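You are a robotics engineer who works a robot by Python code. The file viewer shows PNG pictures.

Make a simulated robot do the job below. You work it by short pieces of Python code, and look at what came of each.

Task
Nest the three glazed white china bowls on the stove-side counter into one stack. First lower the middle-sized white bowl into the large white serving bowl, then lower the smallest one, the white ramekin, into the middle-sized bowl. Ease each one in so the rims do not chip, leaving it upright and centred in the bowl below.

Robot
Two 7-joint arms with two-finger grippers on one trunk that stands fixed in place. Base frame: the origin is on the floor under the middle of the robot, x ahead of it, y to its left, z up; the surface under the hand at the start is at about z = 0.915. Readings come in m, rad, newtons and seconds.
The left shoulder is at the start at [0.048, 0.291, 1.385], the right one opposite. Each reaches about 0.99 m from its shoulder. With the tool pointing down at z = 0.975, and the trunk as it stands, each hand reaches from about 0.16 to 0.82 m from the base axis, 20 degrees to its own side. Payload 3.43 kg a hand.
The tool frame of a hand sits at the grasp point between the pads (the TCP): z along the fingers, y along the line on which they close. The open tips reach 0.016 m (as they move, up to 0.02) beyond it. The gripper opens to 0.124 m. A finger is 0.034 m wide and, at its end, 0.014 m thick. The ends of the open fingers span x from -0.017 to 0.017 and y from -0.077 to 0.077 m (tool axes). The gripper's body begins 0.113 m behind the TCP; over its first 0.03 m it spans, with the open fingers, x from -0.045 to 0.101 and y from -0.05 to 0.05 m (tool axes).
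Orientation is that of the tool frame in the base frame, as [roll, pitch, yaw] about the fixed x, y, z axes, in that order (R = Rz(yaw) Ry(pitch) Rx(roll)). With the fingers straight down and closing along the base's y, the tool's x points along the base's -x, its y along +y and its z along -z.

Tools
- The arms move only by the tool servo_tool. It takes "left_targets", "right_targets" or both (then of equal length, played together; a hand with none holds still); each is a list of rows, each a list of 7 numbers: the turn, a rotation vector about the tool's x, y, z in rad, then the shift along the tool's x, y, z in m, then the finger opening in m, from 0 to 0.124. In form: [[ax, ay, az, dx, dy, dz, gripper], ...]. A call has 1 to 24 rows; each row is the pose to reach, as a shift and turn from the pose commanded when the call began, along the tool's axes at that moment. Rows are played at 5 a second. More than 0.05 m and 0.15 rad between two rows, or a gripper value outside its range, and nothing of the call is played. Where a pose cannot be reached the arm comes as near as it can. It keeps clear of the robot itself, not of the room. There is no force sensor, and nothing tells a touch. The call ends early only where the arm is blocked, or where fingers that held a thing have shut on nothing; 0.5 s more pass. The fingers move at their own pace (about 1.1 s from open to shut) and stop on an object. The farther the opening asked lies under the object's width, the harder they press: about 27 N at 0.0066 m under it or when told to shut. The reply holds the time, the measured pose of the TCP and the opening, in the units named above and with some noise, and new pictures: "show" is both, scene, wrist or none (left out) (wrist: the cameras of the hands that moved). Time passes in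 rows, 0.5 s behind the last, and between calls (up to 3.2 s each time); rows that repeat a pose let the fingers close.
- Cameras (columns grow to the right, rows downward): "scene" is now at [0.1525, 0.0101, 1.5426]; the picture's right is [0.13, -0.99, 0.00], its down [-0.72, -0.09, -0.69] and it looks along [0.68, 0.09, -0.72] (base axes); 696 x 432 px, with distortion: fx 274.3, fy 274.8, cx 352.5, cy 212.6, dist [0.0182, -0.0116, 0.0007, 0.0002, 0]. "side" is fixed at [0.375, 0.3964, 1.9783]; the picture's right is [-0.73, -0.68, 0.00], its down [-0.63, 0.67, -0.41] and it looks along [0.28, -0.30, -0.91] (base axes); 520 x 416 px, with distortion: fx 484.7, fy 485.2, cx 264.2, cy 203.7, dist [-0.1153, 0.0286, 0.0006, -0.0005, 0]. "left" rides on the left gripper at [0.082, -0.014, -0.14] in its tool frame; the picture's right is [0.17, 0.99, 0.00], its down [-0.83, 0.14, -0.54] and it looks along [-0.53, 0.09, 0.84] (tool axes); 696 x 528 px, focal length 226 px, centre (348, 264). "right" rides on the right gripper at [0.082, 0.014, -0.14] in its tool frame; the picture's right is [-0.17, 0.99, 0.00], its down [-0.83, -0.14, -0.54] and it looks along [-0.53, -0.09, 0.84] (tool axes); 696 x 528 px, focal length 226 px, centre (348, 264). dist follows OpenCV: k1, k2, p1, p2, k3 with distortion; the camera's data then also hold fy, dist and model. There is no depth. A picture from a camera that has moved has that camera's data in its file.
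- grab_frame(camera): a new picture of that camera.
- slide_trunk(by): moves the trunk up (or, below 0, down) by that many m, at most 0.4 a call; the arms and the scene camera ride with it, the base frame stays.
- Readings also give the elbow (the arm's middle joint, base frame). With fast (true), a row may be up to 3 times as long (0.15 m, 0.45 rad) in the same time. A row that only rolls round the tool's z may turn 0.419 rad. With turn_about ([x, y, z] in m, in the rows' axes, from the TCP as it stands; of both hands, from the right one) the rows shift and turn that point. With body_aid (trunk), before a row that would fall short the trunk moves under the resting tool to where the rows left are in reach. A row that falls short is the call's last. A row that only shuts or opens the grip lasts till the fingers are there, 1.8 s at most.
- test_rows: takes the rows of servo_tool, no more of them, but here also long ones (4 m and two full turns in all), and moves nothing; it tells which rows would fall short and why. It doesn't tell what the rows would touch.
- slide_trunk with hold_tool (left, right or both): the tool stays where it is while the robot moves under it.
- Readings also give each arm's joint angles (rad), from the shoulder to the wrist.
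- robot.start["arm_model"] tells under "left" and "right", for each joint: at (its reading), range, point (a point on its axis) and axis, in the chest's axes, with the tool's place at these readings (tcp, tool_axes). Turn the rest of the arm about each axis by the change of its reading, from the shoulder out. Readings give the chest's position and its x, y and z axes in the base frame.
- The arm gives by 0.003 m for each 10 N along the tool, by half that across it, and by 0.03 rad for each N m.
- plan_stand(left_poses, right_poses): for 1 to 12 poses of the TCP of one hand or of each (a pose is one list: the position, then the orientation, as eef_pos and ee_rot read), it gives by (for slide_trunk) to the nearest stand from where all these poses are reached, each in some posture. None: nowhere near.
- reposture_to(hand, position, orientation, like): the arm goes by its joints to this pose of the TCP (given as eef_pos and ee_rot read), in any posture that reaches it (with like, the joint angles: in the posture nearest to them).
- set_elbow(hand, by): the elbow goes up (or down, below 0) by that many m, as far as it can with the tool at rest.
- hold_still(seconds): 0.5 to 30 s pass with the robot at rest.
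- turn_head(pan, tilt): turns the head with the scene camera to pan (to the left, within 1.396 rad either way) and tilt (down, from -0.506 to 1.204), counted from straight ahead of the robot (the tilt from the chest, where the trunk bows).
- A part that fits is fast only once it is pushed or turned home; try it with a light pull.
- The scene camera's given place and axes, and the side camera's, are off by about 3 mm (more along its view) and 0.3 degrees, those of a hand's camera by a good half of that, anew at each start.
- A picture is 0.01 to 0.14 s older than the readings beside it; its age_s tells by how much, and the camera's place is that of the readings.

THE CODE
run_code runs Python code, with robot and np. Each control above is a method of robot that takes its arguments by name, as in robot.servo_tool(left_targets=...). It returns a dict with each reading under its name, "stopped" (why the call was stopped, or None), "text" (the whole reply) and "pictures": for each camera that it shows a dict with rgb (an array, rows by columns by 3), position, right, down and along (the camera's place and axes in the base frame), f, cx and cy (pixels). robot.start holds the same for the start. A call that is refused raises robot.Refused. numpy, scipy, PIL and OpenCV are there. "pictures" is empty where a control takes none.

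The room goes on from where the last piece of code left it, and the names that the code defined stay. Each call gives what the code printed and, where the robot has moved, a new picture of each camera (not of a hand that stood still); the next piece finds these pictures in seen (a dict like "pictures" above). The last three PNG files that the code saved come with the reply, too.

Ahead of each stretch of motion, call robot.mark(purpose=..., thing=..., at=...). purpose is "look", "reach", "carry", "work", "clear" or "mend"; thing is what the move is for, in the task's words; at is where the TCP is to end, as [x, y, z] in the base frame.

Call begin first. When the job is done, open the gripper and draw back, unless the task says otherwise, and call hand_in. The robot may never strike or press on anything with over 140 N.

Request:
begin()

```text
The code runs in /workdir/runs/start0.
clock: 0.0
left_eef_pos: [0.4295, 0.4076, 1.2706]
left_ee_rot: [-3.14, -0.001, -3.141]
left_gripper_width: 0.1241
left_joint angles: [-0.072, 2.347, 0.586, 2.066, -1.232, 0.632, 2.56]
left_elbow: [0.1816, 0.5523, 1.6337]
right_eef_pos: [0.4292, -0.0626, 1.2585]
right_ee_rot: [-3.142, 0.0, 3.141]
right_gripper_width: 0.124
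right_joint angles: [2.532, 0.213, -1.745, 1.901, -1.325, 0.579, -3.005]
right_elbow: [0.3604, -0.3383, 1.6079]
trunk travel left (down, up): [-0.532, 0.059]
chest position: [0.0287, 0.0003, 1.3919]
chest axes: [[0.9488, 0.0, -0.3159], [0.0, 1.0, 0.0], [0.3159, 0.0, 0.9488]]
head pan, tilt: [0.126, 0.81]
at 0 s; pictures: scene, right, left, side
```

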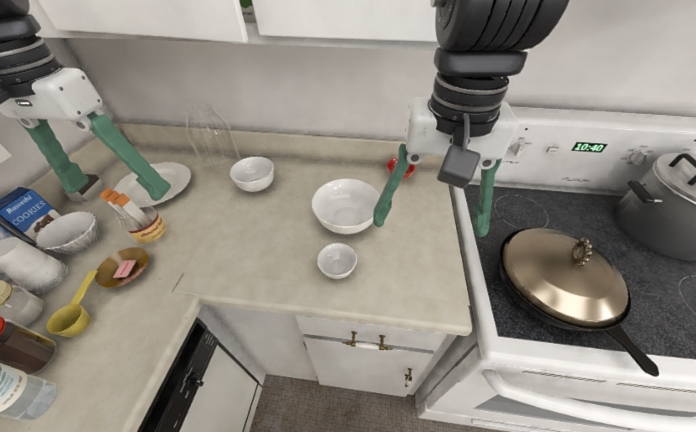

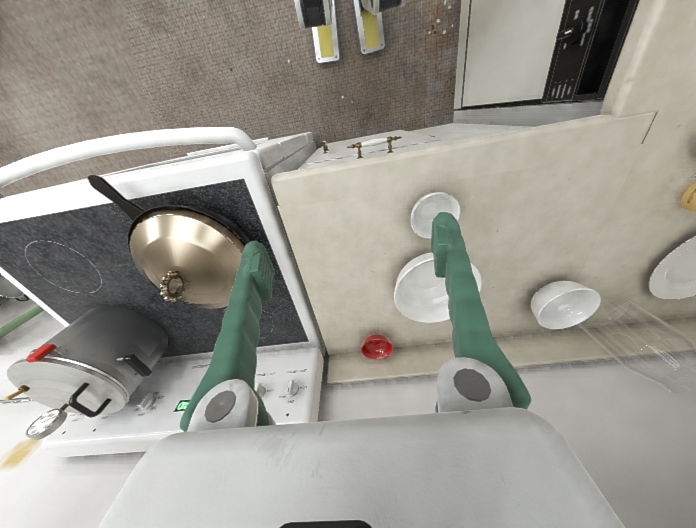

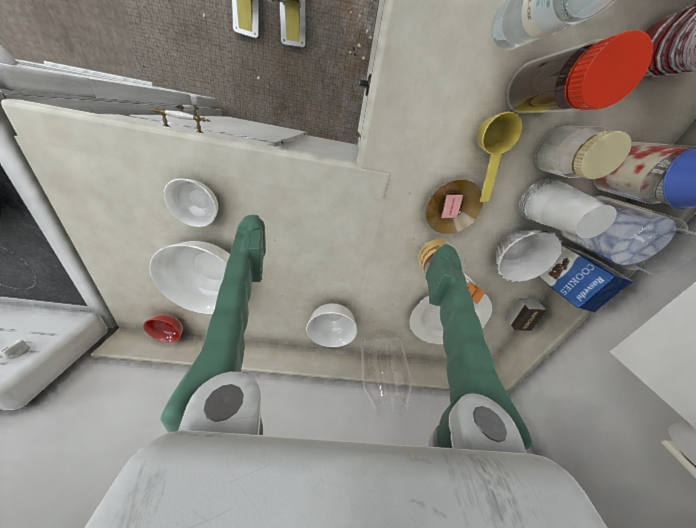

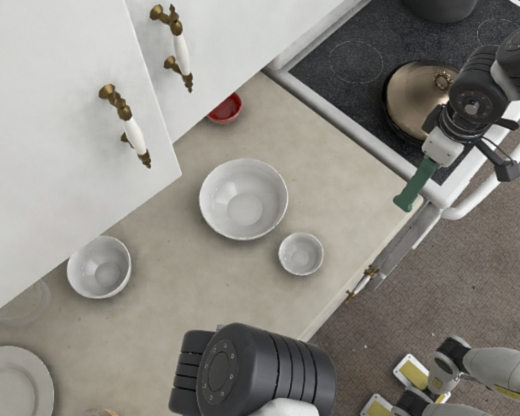

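```python
import numpy as np, cv2
from PIL import Image
S=robot.start
print(S.keys())
for k,v in S['pictures'].items():
    print(k,{a:(b if a!='rgb' else b.shape) for a,b in v.items()})
print(S['arm_model'])
def crop(pic,box,sc,name):
    im=Image.fromarray(pic['rgb']).crop(box)
    im=im.resize((im.width*sc,im.height*sc),Image.BICUBIC); im.save(name)
P=S['pictures']
crop(P['scene'],(170,90,430,300),4,'a.png')
crop(P['side'],(40,130,340,320),4,'b.png')
crop(P['left'],(130,160,430,420),4,'c.png')
```

```text
dict_keys(['stopped', 'text', 'clock', 'left_eef_pos', 'left_ee_rot', 'left_gripper_width', 'left_joint angles', 'left_elbow', 'right_eef_pos', 'right_ee_rot', 'right_gripper_width', 'right_joint angles', 'right_elbow', 'trunk travel left (down, up)', 'chest position', 'chest axes', 'head pan, tilt', 'pictures', 'arm_model'])
scene {'position': array([0.1525, 0.0101, 1.5426]), 'right': array([ 0.1255, -0.9921,  0.    ]), 'down': array([-0.7186, -0.0909, -0.6895]), 'along': array([ 0.6841,  0.0865, -0.7243]), 'f': 274.3, 'cx': 352.5, 'cy': 212.6, 'fy': 274.8, 'dist': array([ 0.0182, -0.0116,  0.0007,  0.0002,  0.    ]), 'model': 'radial', 'age_s': 0.029, 'rgb': (432, 696, 3)}
right {'position': array([ 0.3478, -0.0482,  1.3982]), 'right': array([ 1.654e-01,  9.862e-01, -2.000e-04]), 'down': array([ 0.8294, -0.139 ,  0.5412]), 'along': array([ 0.5337, -0.0897, -0.841 ]), 'f': 225.6, 'cx': 348.0, 'cy': 264.0, 'age_s': 0.025, 'rgb': (528, 696, 3)}
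left {'position': array([0.3485, 0.3925, 1.4125]), 'right': array([-1.672e-01,  9.860e-01,  9.000e-04]), 'down': array([0.8313, 0.1405, 0.5377]), 'along': array([ 0.53  ,  0.0906, -0.8431]), 'f': 225.6, 'cx': 348.0, 'cy': 264.0, 'age_s': 0.035, 'rgb': (528, 696, 3)}
side {'position': array([0.375 , 0.3964, 1.9783]), 'right': array([-0.7293, -0.6842,  0.    ]), 'down': array([-0.6253,  0.6665, -0.4059]), 'along': array([ 0.2777, -0.296 , -0.9139]), 'f': 484.7, 'cx': 264.2, 'cy': 203.7, 'fy': 485.2, 'dist': array([-0.1153,  0.0286,  0.0006, -0.0005,  0.    ]), 'model': 'radial', 'age_s': 0.029, 'rgb': (416, 520, 3)}
{'left': {'at': [-0.07208, 2.34677, 0.58661, 2.0663, -1.23273, 0.63198, 2.55953], 'range': [[-1.15192, 2.96706], [-0.40143, 2.56563], [-2.56563, 2.56563], [0.03491, 2.51327], [-1.46608, 1.46608], [-2.00713, 2.00713], [-3.00197, 3.00197]], 'point': [[0.02, 0.216, 0.0], [0.02, 0.291, 0.0], [0.0258, 0.3734, 0.0806], [0.067, 0.5532, 0.2796], [0.2827, 0.3803, 0.2939], [0.3408, 0.4064, 0.2449], [0.3582, 0.4064, 0.1927]], 'axis': [[0.0, -1.0, 0.0], [0.9974, 0.0, -0.072], [-0.0505, -0.7137, -0.6986], [0.5093, 0.5834, -0.6327], [-0.4529, -0.4435, -0.7734], [-0.5215, 0.8354, -0.1737], [-0.3159, 0.0, 0.9488]], 'slides': [False, False, False, False, False, False, False], 'tcp': [0.4182, 0.4064, 0.0125], 'tool_axes': [[-0.9488, 0.0, -0.3159], [0.0, 1.0, 0.0], [0.3159, 0.0, -0.9488]]}, 'right': {'at': [2.53282, 0.21206, -1.74533, 1.90066, -1.3247, 0.57893, -3.00616], 'range': [[-1.15192, 2.96706], [-0.40143, 2.56563], [-2.56563, 2.56563], [0.03491, 2.51327], [-1.46608, 1.46608], [-2.00713, 2.00713], [-3.00197, 3.00197]], 'point': [[0.02, -0.2161, 0.0], [0.02, -0.291, 0.0], [0.0845, -0.3153, 0.0926], [0.2435, -0.3411, 0.3109], [0.2813, -0.0683, 0.2829], [0.3439, -0.0624, 0.233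], [0.3613, -0.0624, 0.1808]], 'axis': [[0.0, -1.0, 0.0], [0.8204, 0.0, -0.5718], [0.559, -0.2105, 0.802], [-0.787, 0.1698, 0.5931], [0.6135, 0.1127, 0.7816], [-0.1278, 0.9909, -0.0426], [0.3167, 0.0, -0.9485]], 'slides': [False, False, False, False, False, False, False], 'tcp': [0.4215, -0.0624, 0.0006], 'tool_axes': [[-0.9485, 0.0003, -0.3167], [0.0003, 1.0, 0.0001], [0.3167, 0.0, -0.9485]]}}
at 0 s; pictures: a.png, b.png, c.png
```

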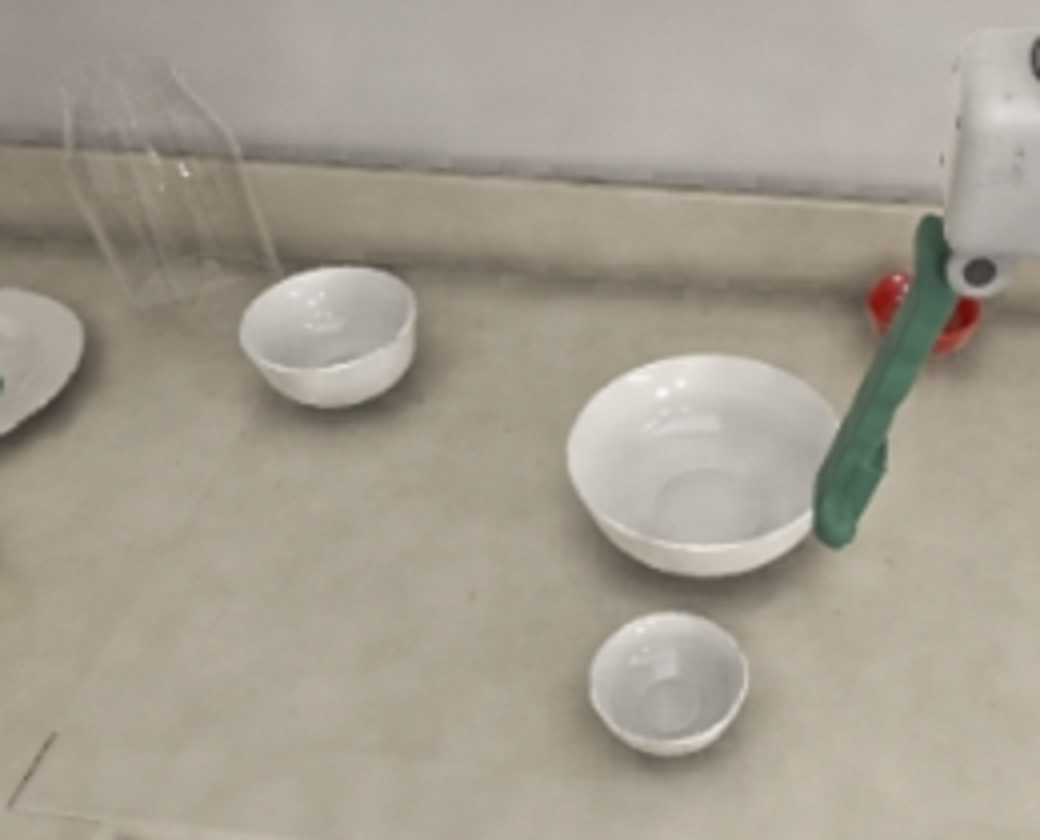

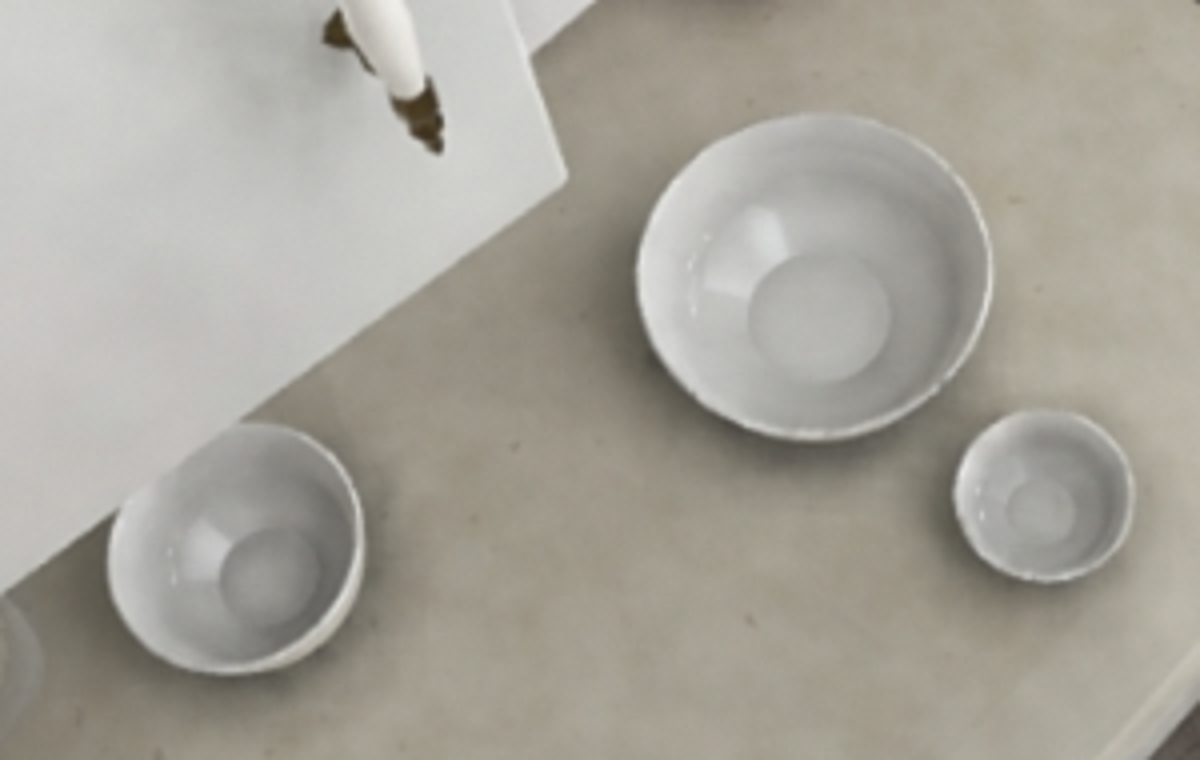

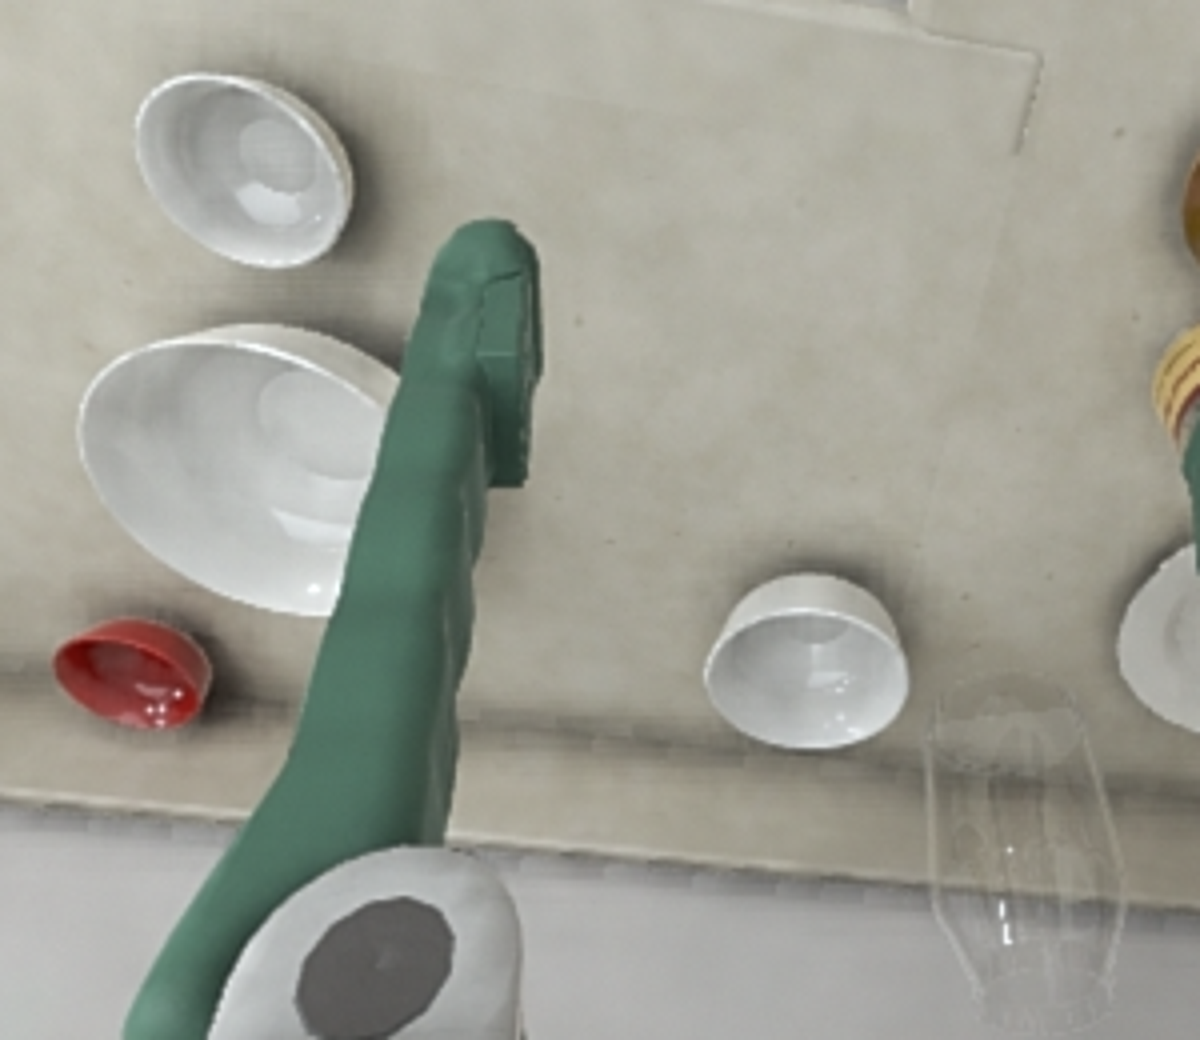

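```python
from scipy.optimize import least_squares
from scipy.spatial.transform import Rotation as Rot
def proj(pic,X):
    X=np.atleast_2d(X)-pic['position']
    x=X@pic['right'];y=X@pic['down'];z=X@pic['along']
    x=x/z;y=y/z
    if 'dist' in pic:
        k1,k2,p1,p2,k3=pic['dist'];r2=x*x+y*y
        s=1+k1*r2+k2*r2**2+k3*r2**3
        x,y=x*s+2*p1*x*y+p2*(r2+2*x*x),y*s+p1*(r2+2*y*y)+2*p2*x*y
    return np.stack([pic['cx']+pic['f']*x,pic['cy']+pic.get('fy',pic['f'])*y],1)
def ray(pic,uv):
    uv=np.atleast_2d(np.array(uv,float))
    K=np.array([[pic['f'],0,pic['cx']],[0,pic.get('fy',pic['f']),pic['cy']],[0,0,1]])
    n=cv2.undistortPoints(uv[:,None,:],K,np.array(pic.get('dist',np.zeros(5)),float))[:,0]
    d=n[:,:1]*pic['right']+n[:,1:]*pic['down']+pic['along']
    return d/np.linalg.norm(d,axis=1,keepdims=True)
def onz(pic,uv,z):
    d=ray(pic,uv);t=(z-pic['position'][2])/d[:,2]
    return pic['position']+d*t[:,None]
def tri(obs):
    A=np.zeros((3,3));b=np.zeros(3)
    for pic,uv in obs:
        d=ray(pic,uv)[0];M=np.eye(3)-np.outer(d,d);A+=M;b+=M@pic['position']
    X=np.linalg.solve(A,b)
    return X,[np.round(proj(p,X)[0]-uv,1) for p,uv in obs]
def circ(c,r,n=180):
    t=np.linspace(0,2*np.pi,n,endpoint=False)
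    return np.stack([c[0]+r*np.cos(t),c[1]+r*np.sin(t),np.full(n,c[2])],1)
def un(pts,box,sc): return (np.array(pts,float)+0.5)/sc-0.5+np.array(box[:2])
def fitc(obs,x0):
    def res(p):
        o=[]
        for pic,uv in obs:
            X=onz(pic,uv,p[2]);dist=np.linalg.norm(X-pic['position'],axis=1)
            o.append((np.linalg.norm(X[:,:2]-p[:2],axis=1)-p[3]))
        return np.concatenate(o)
    r=least_squares(res,x0);return r.x,np.std(r.fun)
bs=(170,90);bd=(40,130);bl=(130,160)
big=[(P['scene'],un([(568,455),(590,402),(640,368),(705,355),(770,367),(820,400),(580,490),(620,525),(700,546),(770,534),(810,510)],bs,4)),
(P['side'],un([(638,275),(665,190),(730,133),(820,114),(900,134),(965,190),(991,270),(965,355),(900,415),(810,437),(720,412),(660,352)],bd,4)),
(P['left'],un([(80,430),(100,378),(150,347),(210,340),(290,358),(370,402),(105,505),(170,568),(250,605),(315,615)],bl,4))]
mid=[(P['scene'],un([(241,330),(262,294),(300,274),(350,267),(395,277),(415,305),(395,342),(350,364),(300,371),(260,360)],bs,4)),
(P['side'],un([(109,560),(125,620),(170,660),(230,672),(290,650),(340,598),(360,535),(345,478),(300,435),(255,424)],bd,4)),
(P['left'],un([(706,680),(725,637),(765,614),(810,608),(860,617),(895,645),(908,685),(885,724),(810,748),(740,728)],bl,4))]
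sml=[(P['scene'],un([(591,682),(605,643),(635,620),(672,613),(712,623),(738,647),(747,680),(730,718),(670,741),(615,725)],bs,4)),
(P['side'],un([(955,495),(970,448),(1005,418),(1047,410),(1095,424),(1125,460),(1132,497),(1115,545),(1045,581),(985,555)],bd,4)),
(P['left'],un([(137,130),(160,88),(205,75),(260,88),(315,130),(347,190),(330,243),(275,267),(205,243),(155,190)],bl,4))]
for n,o,x0 in [('big',big,[.68,.09,.98,.1]),('mid',mid,[.78,.42,.98,.06]),('sml',sml,[.55,.09,.96,.05])]:
    print(n,fitc(o,x0))
    for i in range(3):
        print('   ',i,fitc([o[j] for j in range(3) if j!=i],x0))
crop(P['right'],(370,170,696,400),4,'a.png')
```

```text
big (array([0.71941049, 0.09880827, 0.99374866, 0.09858388]), np.float64(0.0016887418578790923))
    0 (array([0.72050685, 0.0980749 , 0.99381639, 0.09873272]), np.float64(0.0008292900942769612))
    1 (array([0.71755165, 0.10000695, 0.99531706, 0.09798805]), np.float64(0.0017426368704039547))
    2 (array([0.71940099, 0.09875716, 0.99254764, 0.09869629]), np.float64(0.0016479194770430826))
mid (array([0.83486949, 0.42815809, 0.98770508, 0.06909474]), np.float64(0.0019408509480791604))
    0 (array([0.83721917, 0.42760362, 0.98618362, 0.06928419]), np.float64(0.0017630960716489494))
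    1 (array([0.83478711, 0.42997051, 0.98713734, 0.0694891 ]), np.float64(0.0010604461763950366))
    2 (array([0.83401251, 0.4271663 , 0.98839924, 0.06877236]), np.float64(0.0020431940010324))
sml (array([0.54450334, 0.09816412, 0.95502224, 0.04944373]), np.float64(0.0013241569146882227))
    0 (array([0.54630717, 0.09565913, 0.95114769, 0.04982722]), np.float64(0.0008187734601536274))
    1 (array([0.54364756, 0.09918589, 0.95576055, 0.0493707 ]), np.float64(0.0009665819178272296))
    2 (array([0.54410217, 0.09803983, 0.95564736, 0.04920323]), np.float64(0.0014902702160139159))
at 0 s; pictures: a.png
```

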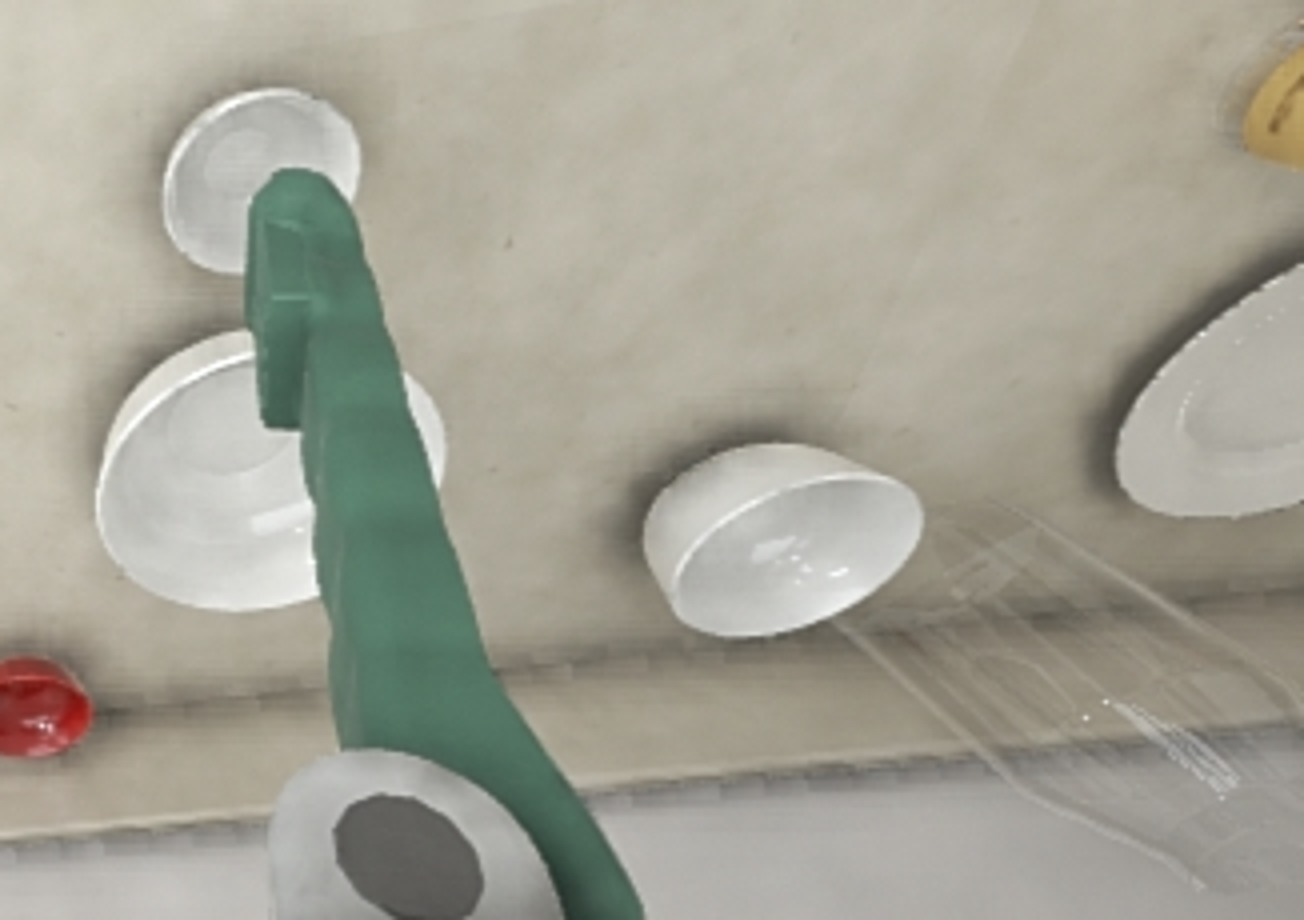

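```python
crop(P['scene'],(0,0,460,180),3,'a.png')
crop(P['side'],(0,0,400,340),3,'b.png')
print(tri([(P['scene'],(246,41)),(P['side'],(181,175))]))
midr=(P['right'],un([(672,600),(690,555),(745,505),(810,480),(870,476),(910,490),(923,522),(890,580),(820,622),(745,637),(690,626)],(370,170),4))
mid.append(midr)
print(fitc(mid,[.83,.42,.98,.06]))
```

```text
(array([0.65899033, 0.25615096, 1.40429405]), [array([ 0.1, -0.1]), array([-0. ,  0.2])])
(array([0.83565921, 0.42827834, 0.98661083, 0.06933459]), np.float64(0.0018173537232193601))
at 0 s; pictures: a.png, b.png
```

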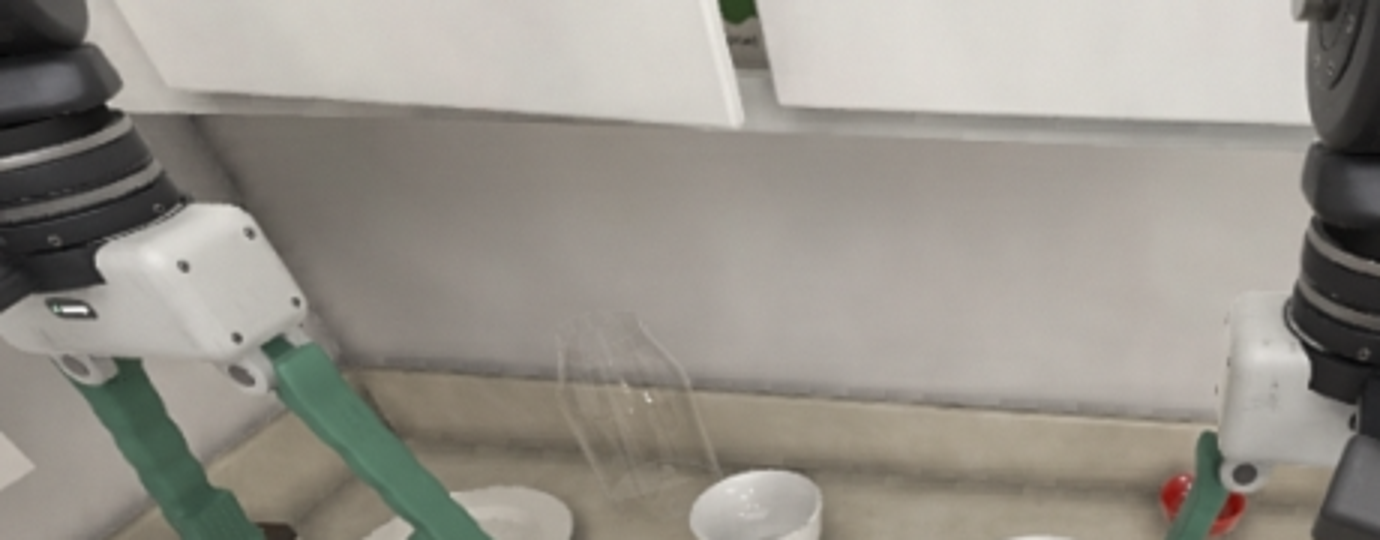

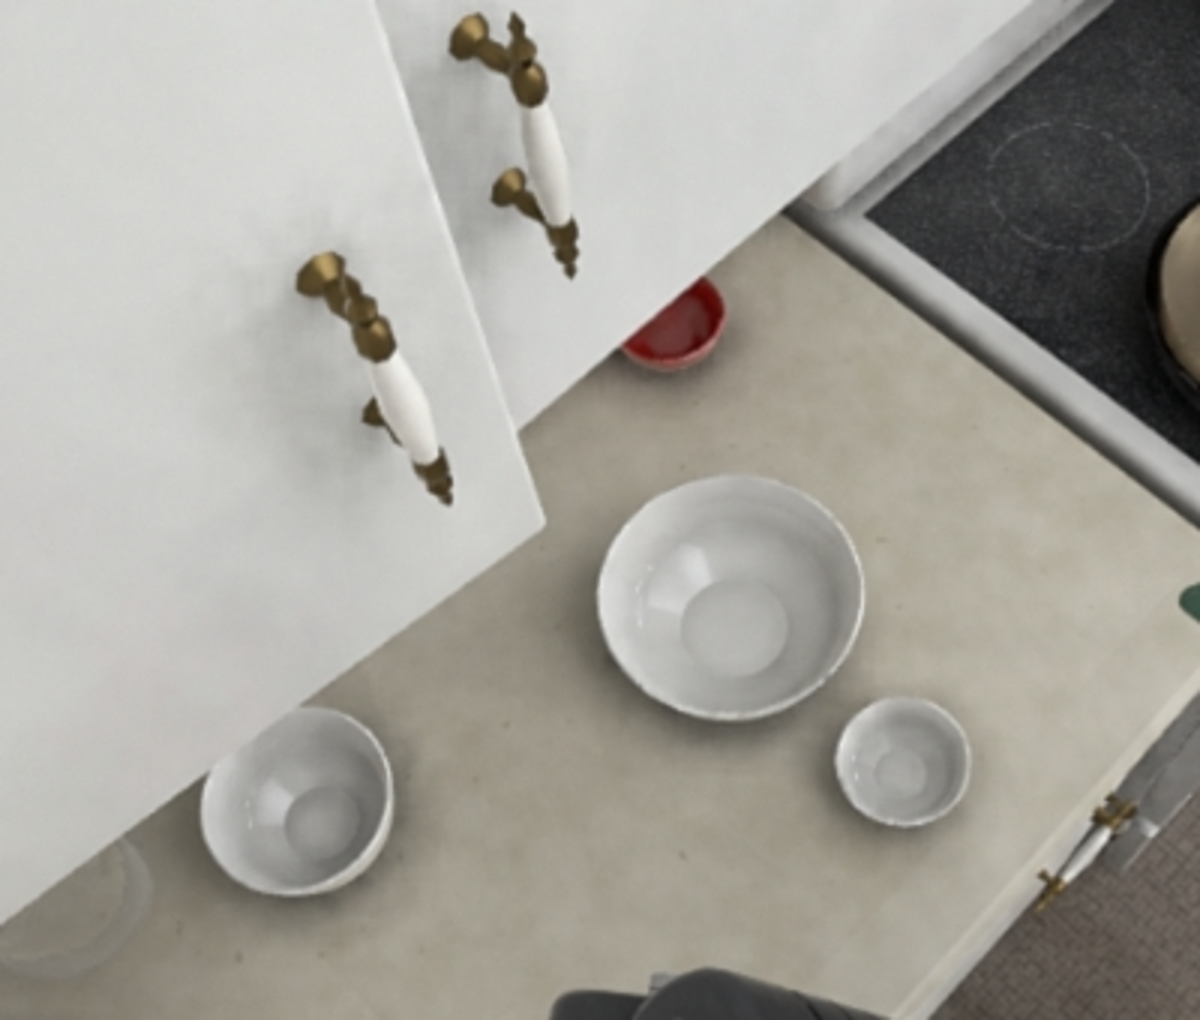

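```python
CB=np.array([0.7194,0.0988,0.9937]);RB=0.0986
CM=np.array([0.8357,0.4283,0.9866]);RM=0.0693
CS=np.array([0.5445,0.0982,0.955]);RS=0.0494
def hull(pic,uv,c,zs):
    from scipy.interpolate import splprep,splev
    tck,u=splprep(np.array(uv).T,s=0,k=min(3,len(uv)-1));uv=np.array(splev(np.linspace(0,1,200),tck)).T
    return np.array([np.linalg.norm(onz(pic,uv,z)[:,:2]-c[:2],axis=1).min() for z in zs])
zs=np.arange(0.915,0.995,0.005)
np.set_printoptions(precision=4,suppress=True,linewidth=200)
print(zs)
for o,sil in [(mid[0],un([(243,345),(262,378),(290,399),(330,408),(370,399),(400,378),(415,348),(417,315)],bs,4)),
   (mid[2],un([(708,660),(725,615),(760,585),(810,573),(860,588),(890,618),(905,660)],bl,4)),
   (mid[3],un([(672,610),(652,570),(644,530),(660,492),(710,457),(775,443),(835,453),(890,477)],(370,170),4))]:
    # centre per view
    r=least_squares(lambda p:np.linalg.norm(onz(o[0],o[1],CM[2])[:,:2]-p[:2],axis=1)-p[2],[.83,.42,.07]).x
    print(r,'\n',hull(o[0],sil,r,zs))
print('big')
o=big[0];r=least_squares(lambda p:np.linalg.norm(onz(o[0],o[1],CB[2])[:,:2]-p[:2],axis=1)-p[2],[.7,.1,.07]).x
print(r,hull(o[0],un([(572,478),(595,522),(635,559),(700,576),(760,566),(810,530)],bs,4),r,zs))
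# inner floors
print('big floor',fitc([(P['side'],un([(749,318),(770,272),(820,253),(870,272),(890,318),(870,362),(820,383),(770,364)],bd,4)),(P['scene'],un([(655,510),(675,479),(712,469),(750,481),(767,510)],bs,4)),(P['left'],un([(258,400),(275,372),(275,443),(310,470),(355,478)],bl,4))],[.72,.1,.93,.04]))
print('mid floor',fitc([(P['side'],un([(220,580),(235,545),(272,529),(305,543),(319,575),(303,612),(268,627),(235,613)],bd,4)),(P['left'],un([(778,625),(795,639),(815,642),(835,638),(850,625)],bl,4))],[.83,.42,.93,.03]))
print('sml floor',fitc([(P['side'],un([(1007,510),(1018,486),(1042,478),(1066,488),(1075,512),(1064,536),(1040,544),(1016,534)],bd,4)),(P['scene'],un([(643,705),(652,686),(672,679),(692,687),(700,705),(672,731)],bs,4)),(P['left'],un([(240,145),(250,124),(275,120),(303,135),(316,165),(295,192),(258,178)],bl,4))],[.54,.1,.92,.02]))
print('vase base',onz(P['left'],un([(940,710),(1005,672),(1085,720),(1010,775)],bl,4),0.915), onz(P['scene'],un([(135,303),(280,275)],bs,4),0.915))
print('door bottom',onz(P['scene'],[(56,29),(246,41),(260,35),(430,41)],1.404))
for z in (1.37,1.38,1.39): print(z,onz(P['scene'],[(70,38),(260,44),(430,50)],z))
```

```text
[0.915 0.92  0.925 0.93  0.935 0.94  0.945 0.95  0.955 0.96  0.965 0.97  0.975 0.98  0.985 0.99 ]
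[0.8344 0.4306 0.0696] 
 [0.0303 0.0364 0.0425 0.0484 0.0538 0.0574 0.0602 0.0625 0.0644 0.066  0.0672 0.0682 0.0688 0.0698 0.0698 0.0704]
[0.8366 0.4299 0.0697] 
 [0.0345 0.039  0.0436 0.048  0.0523 0.056  0.0591 0.0616 0.0636 0.0653 0.0664 0.0672 0.0676 0.0682 0.0693 0.0705]
[0.8348 0.4277 0.0696] 
 [0.0289 0.0355 0.042  0.0482 0.0536 0.0571 0.0596 0.0616 0.0633 0.0647 0.0661 0.0673 0.0682 0.0688 0.07   0.0721]
big
[0.7171 0.1008 0.0979] [0.0594 0.0635 0.0675 0.0716 0.0757 0.0798 0.0839 0.0869 0.0892 0.0911 0.0928 0.0943 0.0956 0.0967 0.0976 0.0984]
big floor (array([0.7205, 0.097 , 0.9225, 0.0421]), np.float64(0.0009614080082272296))
mid floor (array([0.8359, 0.4271, 0.9241, 0.0286]), np.float64(0.0016526833380686235))
sml floor (array([0.5444, 0.0975, 0.9213, 0.0196]), np.float64(0.0014365749696705406))
vase base [[0.9341 0.5478 0.915 ]
 [0.8811 0.5896 0.915 ]
 [0.9262 0.6694 0.915 ]
 [1.0072 0.6258 0.915 ]] [[0.9179 0.672  0.915 ]
 [0.978  0.5556 0.915 ]]
door bottom [[ 0.698   0.6577  1.404 ]
 [ 0.6596  0.2567  1.404 ]
 [ 0.6975  0.246   1.404 ]
 [ 0.699  -0.0535  1.404 ]]
1.37 [[ 0.7638  0.7144  1.37  ]
 [ 0.7678  0.2805  1.37  ]
 [ 0.7725 -0.0652  1.37  ]]
1.38 [[ 0.7284  0.6736  1.38  ]
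 [ 0.7322  0.2648  1.38  ]
 [ 0.7366 -0.0608  1.38  ]]
1.39 [[ 0.693   0.6328  1.39  ]
 [ 0.6965  0.2492  1.39  ]
 [ 0.7006 -0.0565  1.39  ]]
at 0 s; pictures: none, as the robot has not moved
```

```python
crop(P['scene'],(350,0,590,260),4,'a.png')
crop(P['side'],(380,20,520,230),5,'b.png')
crop(P['scene'],(0,0,200,230),4,'c.png')
def Rtool(az,lean,flip=False):
    # az: direction from bowl centre to the gripped rim point; tool leans outward by lean
    u=np.array([np.cos(az),np.sin(az),0]);up=np.array([0,0,1.])
    z=-(up*np.cos(lean)+u*np.sin(lean))
    y=u*np.cos(lean)-up*np.sin(lean)
    if flip:y=-y
    return np.stack([np.cross(y,z),y,z],1)
def rowsfor(p0,R0,poses):
    return [list(map(float,np.r_[Rot.from_matrix(R0.T@R).as_rotvec(),R0.T@(p-p0),g])) for p,R,g in poses]
pL=np.array(S['left_eef_pos']);RL=Rot.from_euler('xyz',S['left_ee_rot']).as_matrix()
pR=np.array(S['right_eef_pos']);RR=Rot.from_euler('xyz',S['right_ee_rot']).as_matrix()
print(RL)
d=np.radians
for az,flip in [(180,False),(150,False),(180,True),(210,True),(240,True)]:
    R=Rtool(d(az),d(10),flip);u=np.array([np.cos(d(az)),np.sin(d(az)),0])
    g=CM+u*0.066-[0,0,0.007];pl=CB+u*0.066-[0,0,0.007]
    r=robot.test_rows(left_targets=rowsfor(pL,RL,[(g-R[:,2]*0.05,R,.04),(g,R,.04),(g+[-.1,-.05,.1],R,0),(pl+[0,0,.1],R,0),(pl,R,0)]))
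    print(az,flip,R[:,0],r)
```

```text
[[-1.     -0.0006 -0.001 ]
 [-0.0006  1.     -0.0016]
 [ 0.001  -0.0016 -1.    ]]
180 False [-0. -1.  0.] {'stopped': None, 'text': 'left hand would fall short: row 1, 2, 3, 4, 5 (row 1: joint 5, 7 at its end (1 is at the shoulder); short by 0.207 m and 0.803 rad; another posture of the arm reaches the last pose; with body_aid the robot looks for a place from which the rows are in reach)', 'left hand would fall short': 'row 1, 2, 3, 4, 5 (row 1: joint 5, 7 at its end (1 is at the shoulder); short by 0.207 m and 0.803 rad; another posture of the arm reaches the last pose; with body_aid the robot looks for a place from which the rows are in reach)', 'pictures': {}}
150 False [-0.5   -0.866  0.   ] {'stopped': None, 'text': 'left hand would fall short: row 1, 2, 3, 4, 5 (row 1: joint 1, 2 at its end (1 is at the shoulder); short by 0.082 m and 0.209 rad; another posture of the arm reaches the last pose; with body_aid the robot looks for a place from which the rows are in reach)', 'left hand would fall short': 'row 1, 2, 3, 4, 5 (row 1: joint 1, 2 at its end (1 is at the shoulder); short by 0.082 m and 0.209 rad; another posture of the arm reaches the last pose; with body_aid the robot looks for a place from which the rows are in reach)', 'pictures': {}}
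180 True [0. 1. 0.] {'stopped': None, 'text': 'left hand would fall short: row 1, 2, 3, 4, 5 (row 1: joint 1, 2 at its end (1 is at the shoulder); short by 0.071 m and 0.279 rad; another posture of the arm reaches the last pose; with body_aid the robot looks for a place from which the rows are in reach)', 'left hand would fall short': 'row 1, 2, 3, 4, 5 (row 1: joint 1, 2 at its end (1 is at the shoulder); short by 0.071 m and 0.279 rad; another posture of the arm reaches the last pose; with body_aid the robot looks for a place from which the rows are in reach)', 'pictures': {}}
210 True [-0.5    0.866  0.   ] {'stopped': None, 'text': 'left hand would fall short: row 1, 2, 3, 4, 5 (row 1: joint 2, 5 at its end (1 is at the shoulder); short by 0.116 m and 0.297 rad; another posture of the arm reaches the last pose; with body_aid the robot looks for a place from which the rows are in reach)', 'left hand would fall short': 'row 1, 2, 3, 4, 5 (row 1: joint 2, 5 at its end (1 is at the shoulder); short by 0.116 m and 0.297 rad; another posture of the arm reaches the last pose; with body_aid the robot looks for a place from which the rows are in reach)', 'pictures': {}}
240 True [-0.866  0.5   -0.   ] {'stopped': None, 'text': 'left hand would fall short: row 1, 2, 3, 4, 5 (row 1: joint 2, 5 at its end (1 is at the shoulder); short by 0.192 m and 0.244 rad; another posture of the arm reaches the last pose; with body_aid the robot looks for a place from which the rows are in reach)', 'left hand would fall short': 'row 1, 2, 3, 4, 5 (row 1: joint 2, 5 at its end (1 is at the shoulder); short by 0.192 m and 0.244 rad; another posture of the arm reaches the last pose; with body_aid the robot looks for a place from which the rows are in reach)', 'pictures': {}}
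at 0 s; pictures: scene, side, a.png, b.png, c.png
```

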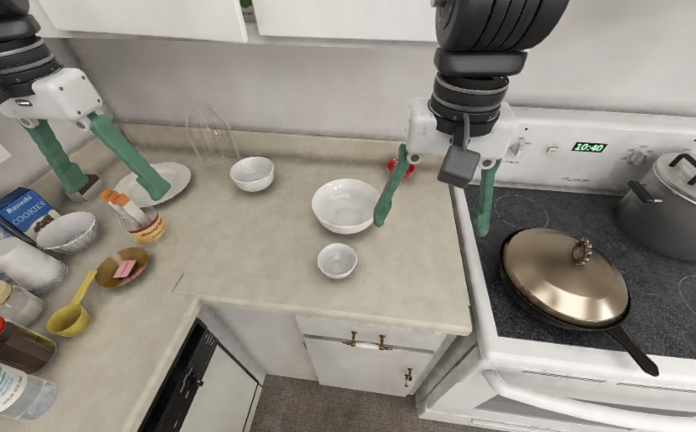

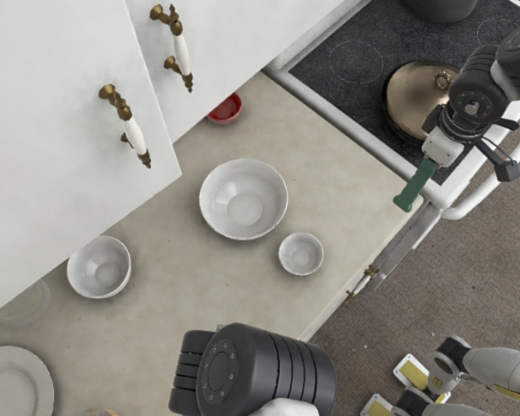

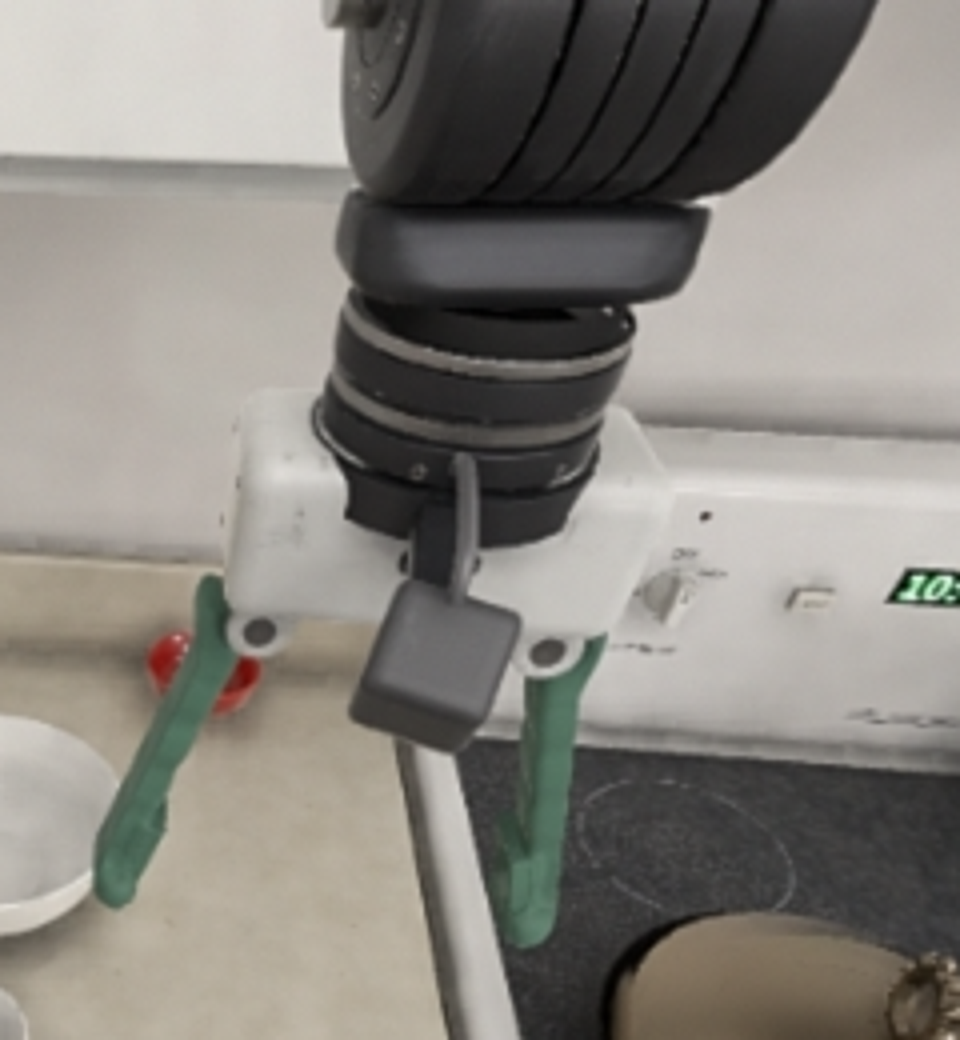

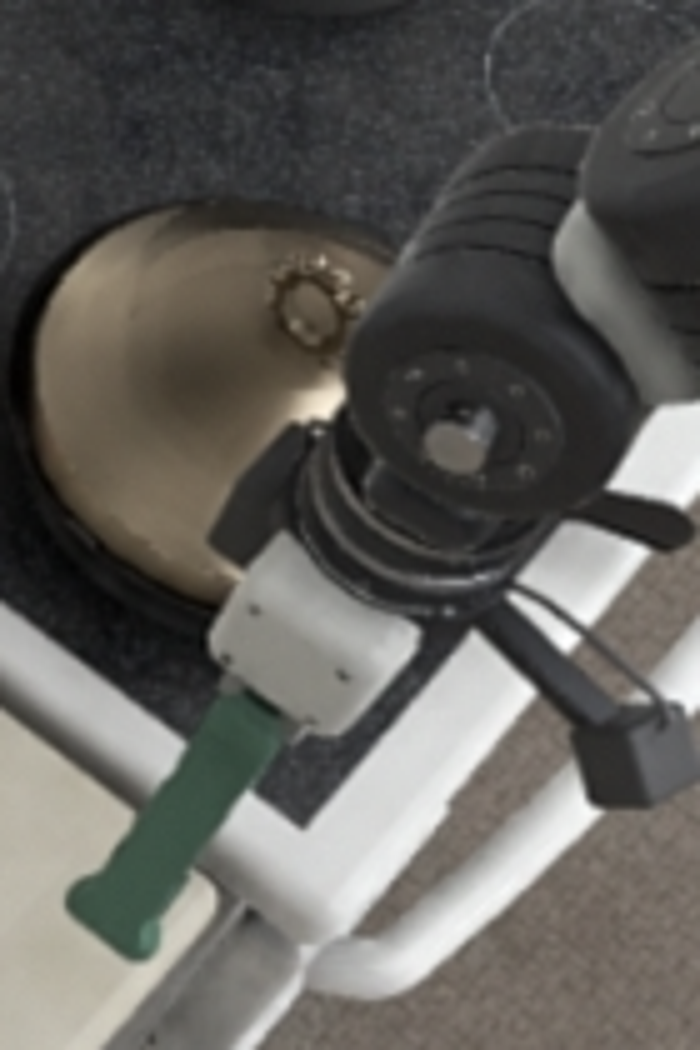

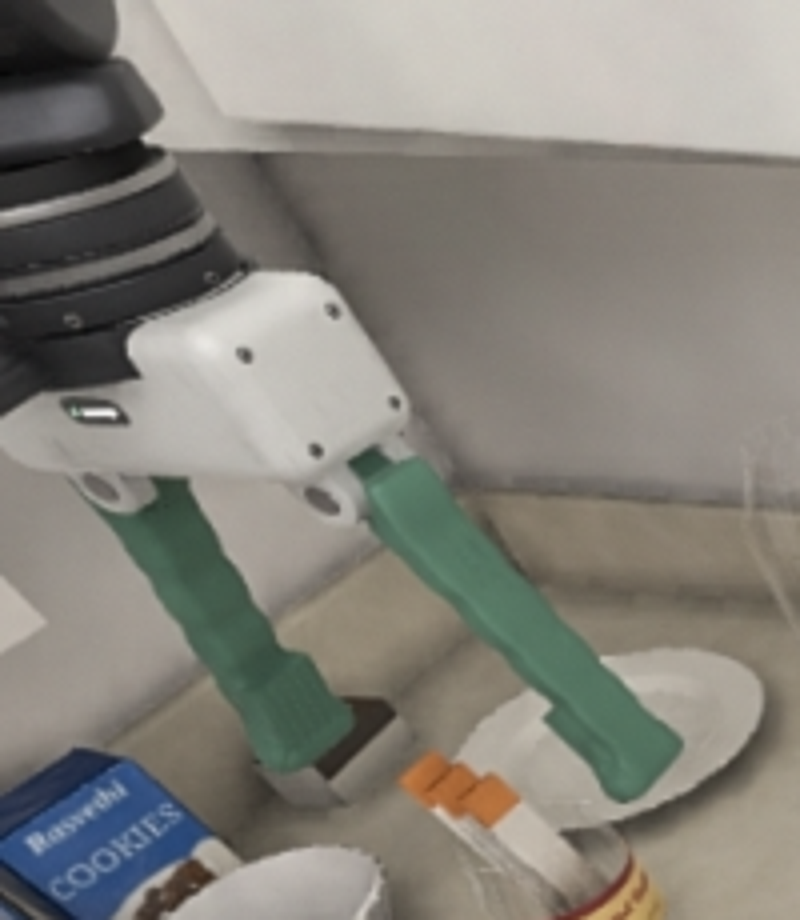

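```python
def intool(pic,uv,p,R,xpl):
    dd=ray(pic,uv)@R;o=R.T@(pic['position']-p)
    t=(xpl-o[0])/dd[:,0];return o+dd*t[:,None]
print('pivots',intool(P['scene'],un([(259,632),(546,654)],(350,0),4),pR,RR,0.016))
for a,b in [((259,632),(471,385)),((546,654),(221,406))]:
    X,e=tri([(P['scene'],un([a],(350,0),4)[0]),(P['right'],np.array(b))]);print(RR.T@(X-pR),e)
# rectified view of finger plane
def rect(pic,p,R,xpl,name,yr=(-.1,.1),zr=(-.14,.04),res=0.0002):
    ys=np.arange(*yr,res);zz=np.arange(*zr,res)
    Y,Z=np.meshgrid(ys,zz);X=p+np.stack([np.full(Y.size,xpl),Y.ravel(),Z.ravel()],1)@R.T
    uv=proj(pic,X).reshape(*Y.shape,2).astype(np.float32)
    im=cv2.remap(pic['rgb'],uv[...,0],uv[...,1],cv2.INTER_CUBIC)
    for y in np.arange(yr[0],yr[1],0.01):
        c=int(round((y-yr[0])/res));im[::4,c]=(255,255,0);cv2.putText(im,'%d'%round(y*1000),(c+2,12),0,.4,(255,0,0))
    for z in np.arange(zr[0],zr[1]-1e-6,0.01):
        c=int(round((z-zr[0])/res));im[c,::4]=(255,255,0);cv2.putText(im,'%d'%round(z*1000),(2,c+12),0,.4,(255,0,0))
    Image.fromarray(im).save(name)
rect(P['scene'],pR,RR,0.011,'a.png')
rect(P['right'],pR,RR,0.011,'b.png')
```

```text
pivots [[ 0.016   0.0365 -0.1054]
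 [ 0.016  -0.0402 -0.105 ]]
[ 0.0177  0.0368 -0.1067] [array([ 0. , -0.1]), array([-0. , -0.5])]
[ 0.0061 -0.0437 -0.0995] [array([-0.3, -1. ]), array([-0.9, -3.3])]
at 0 s; pictures: a.png, b.png
```

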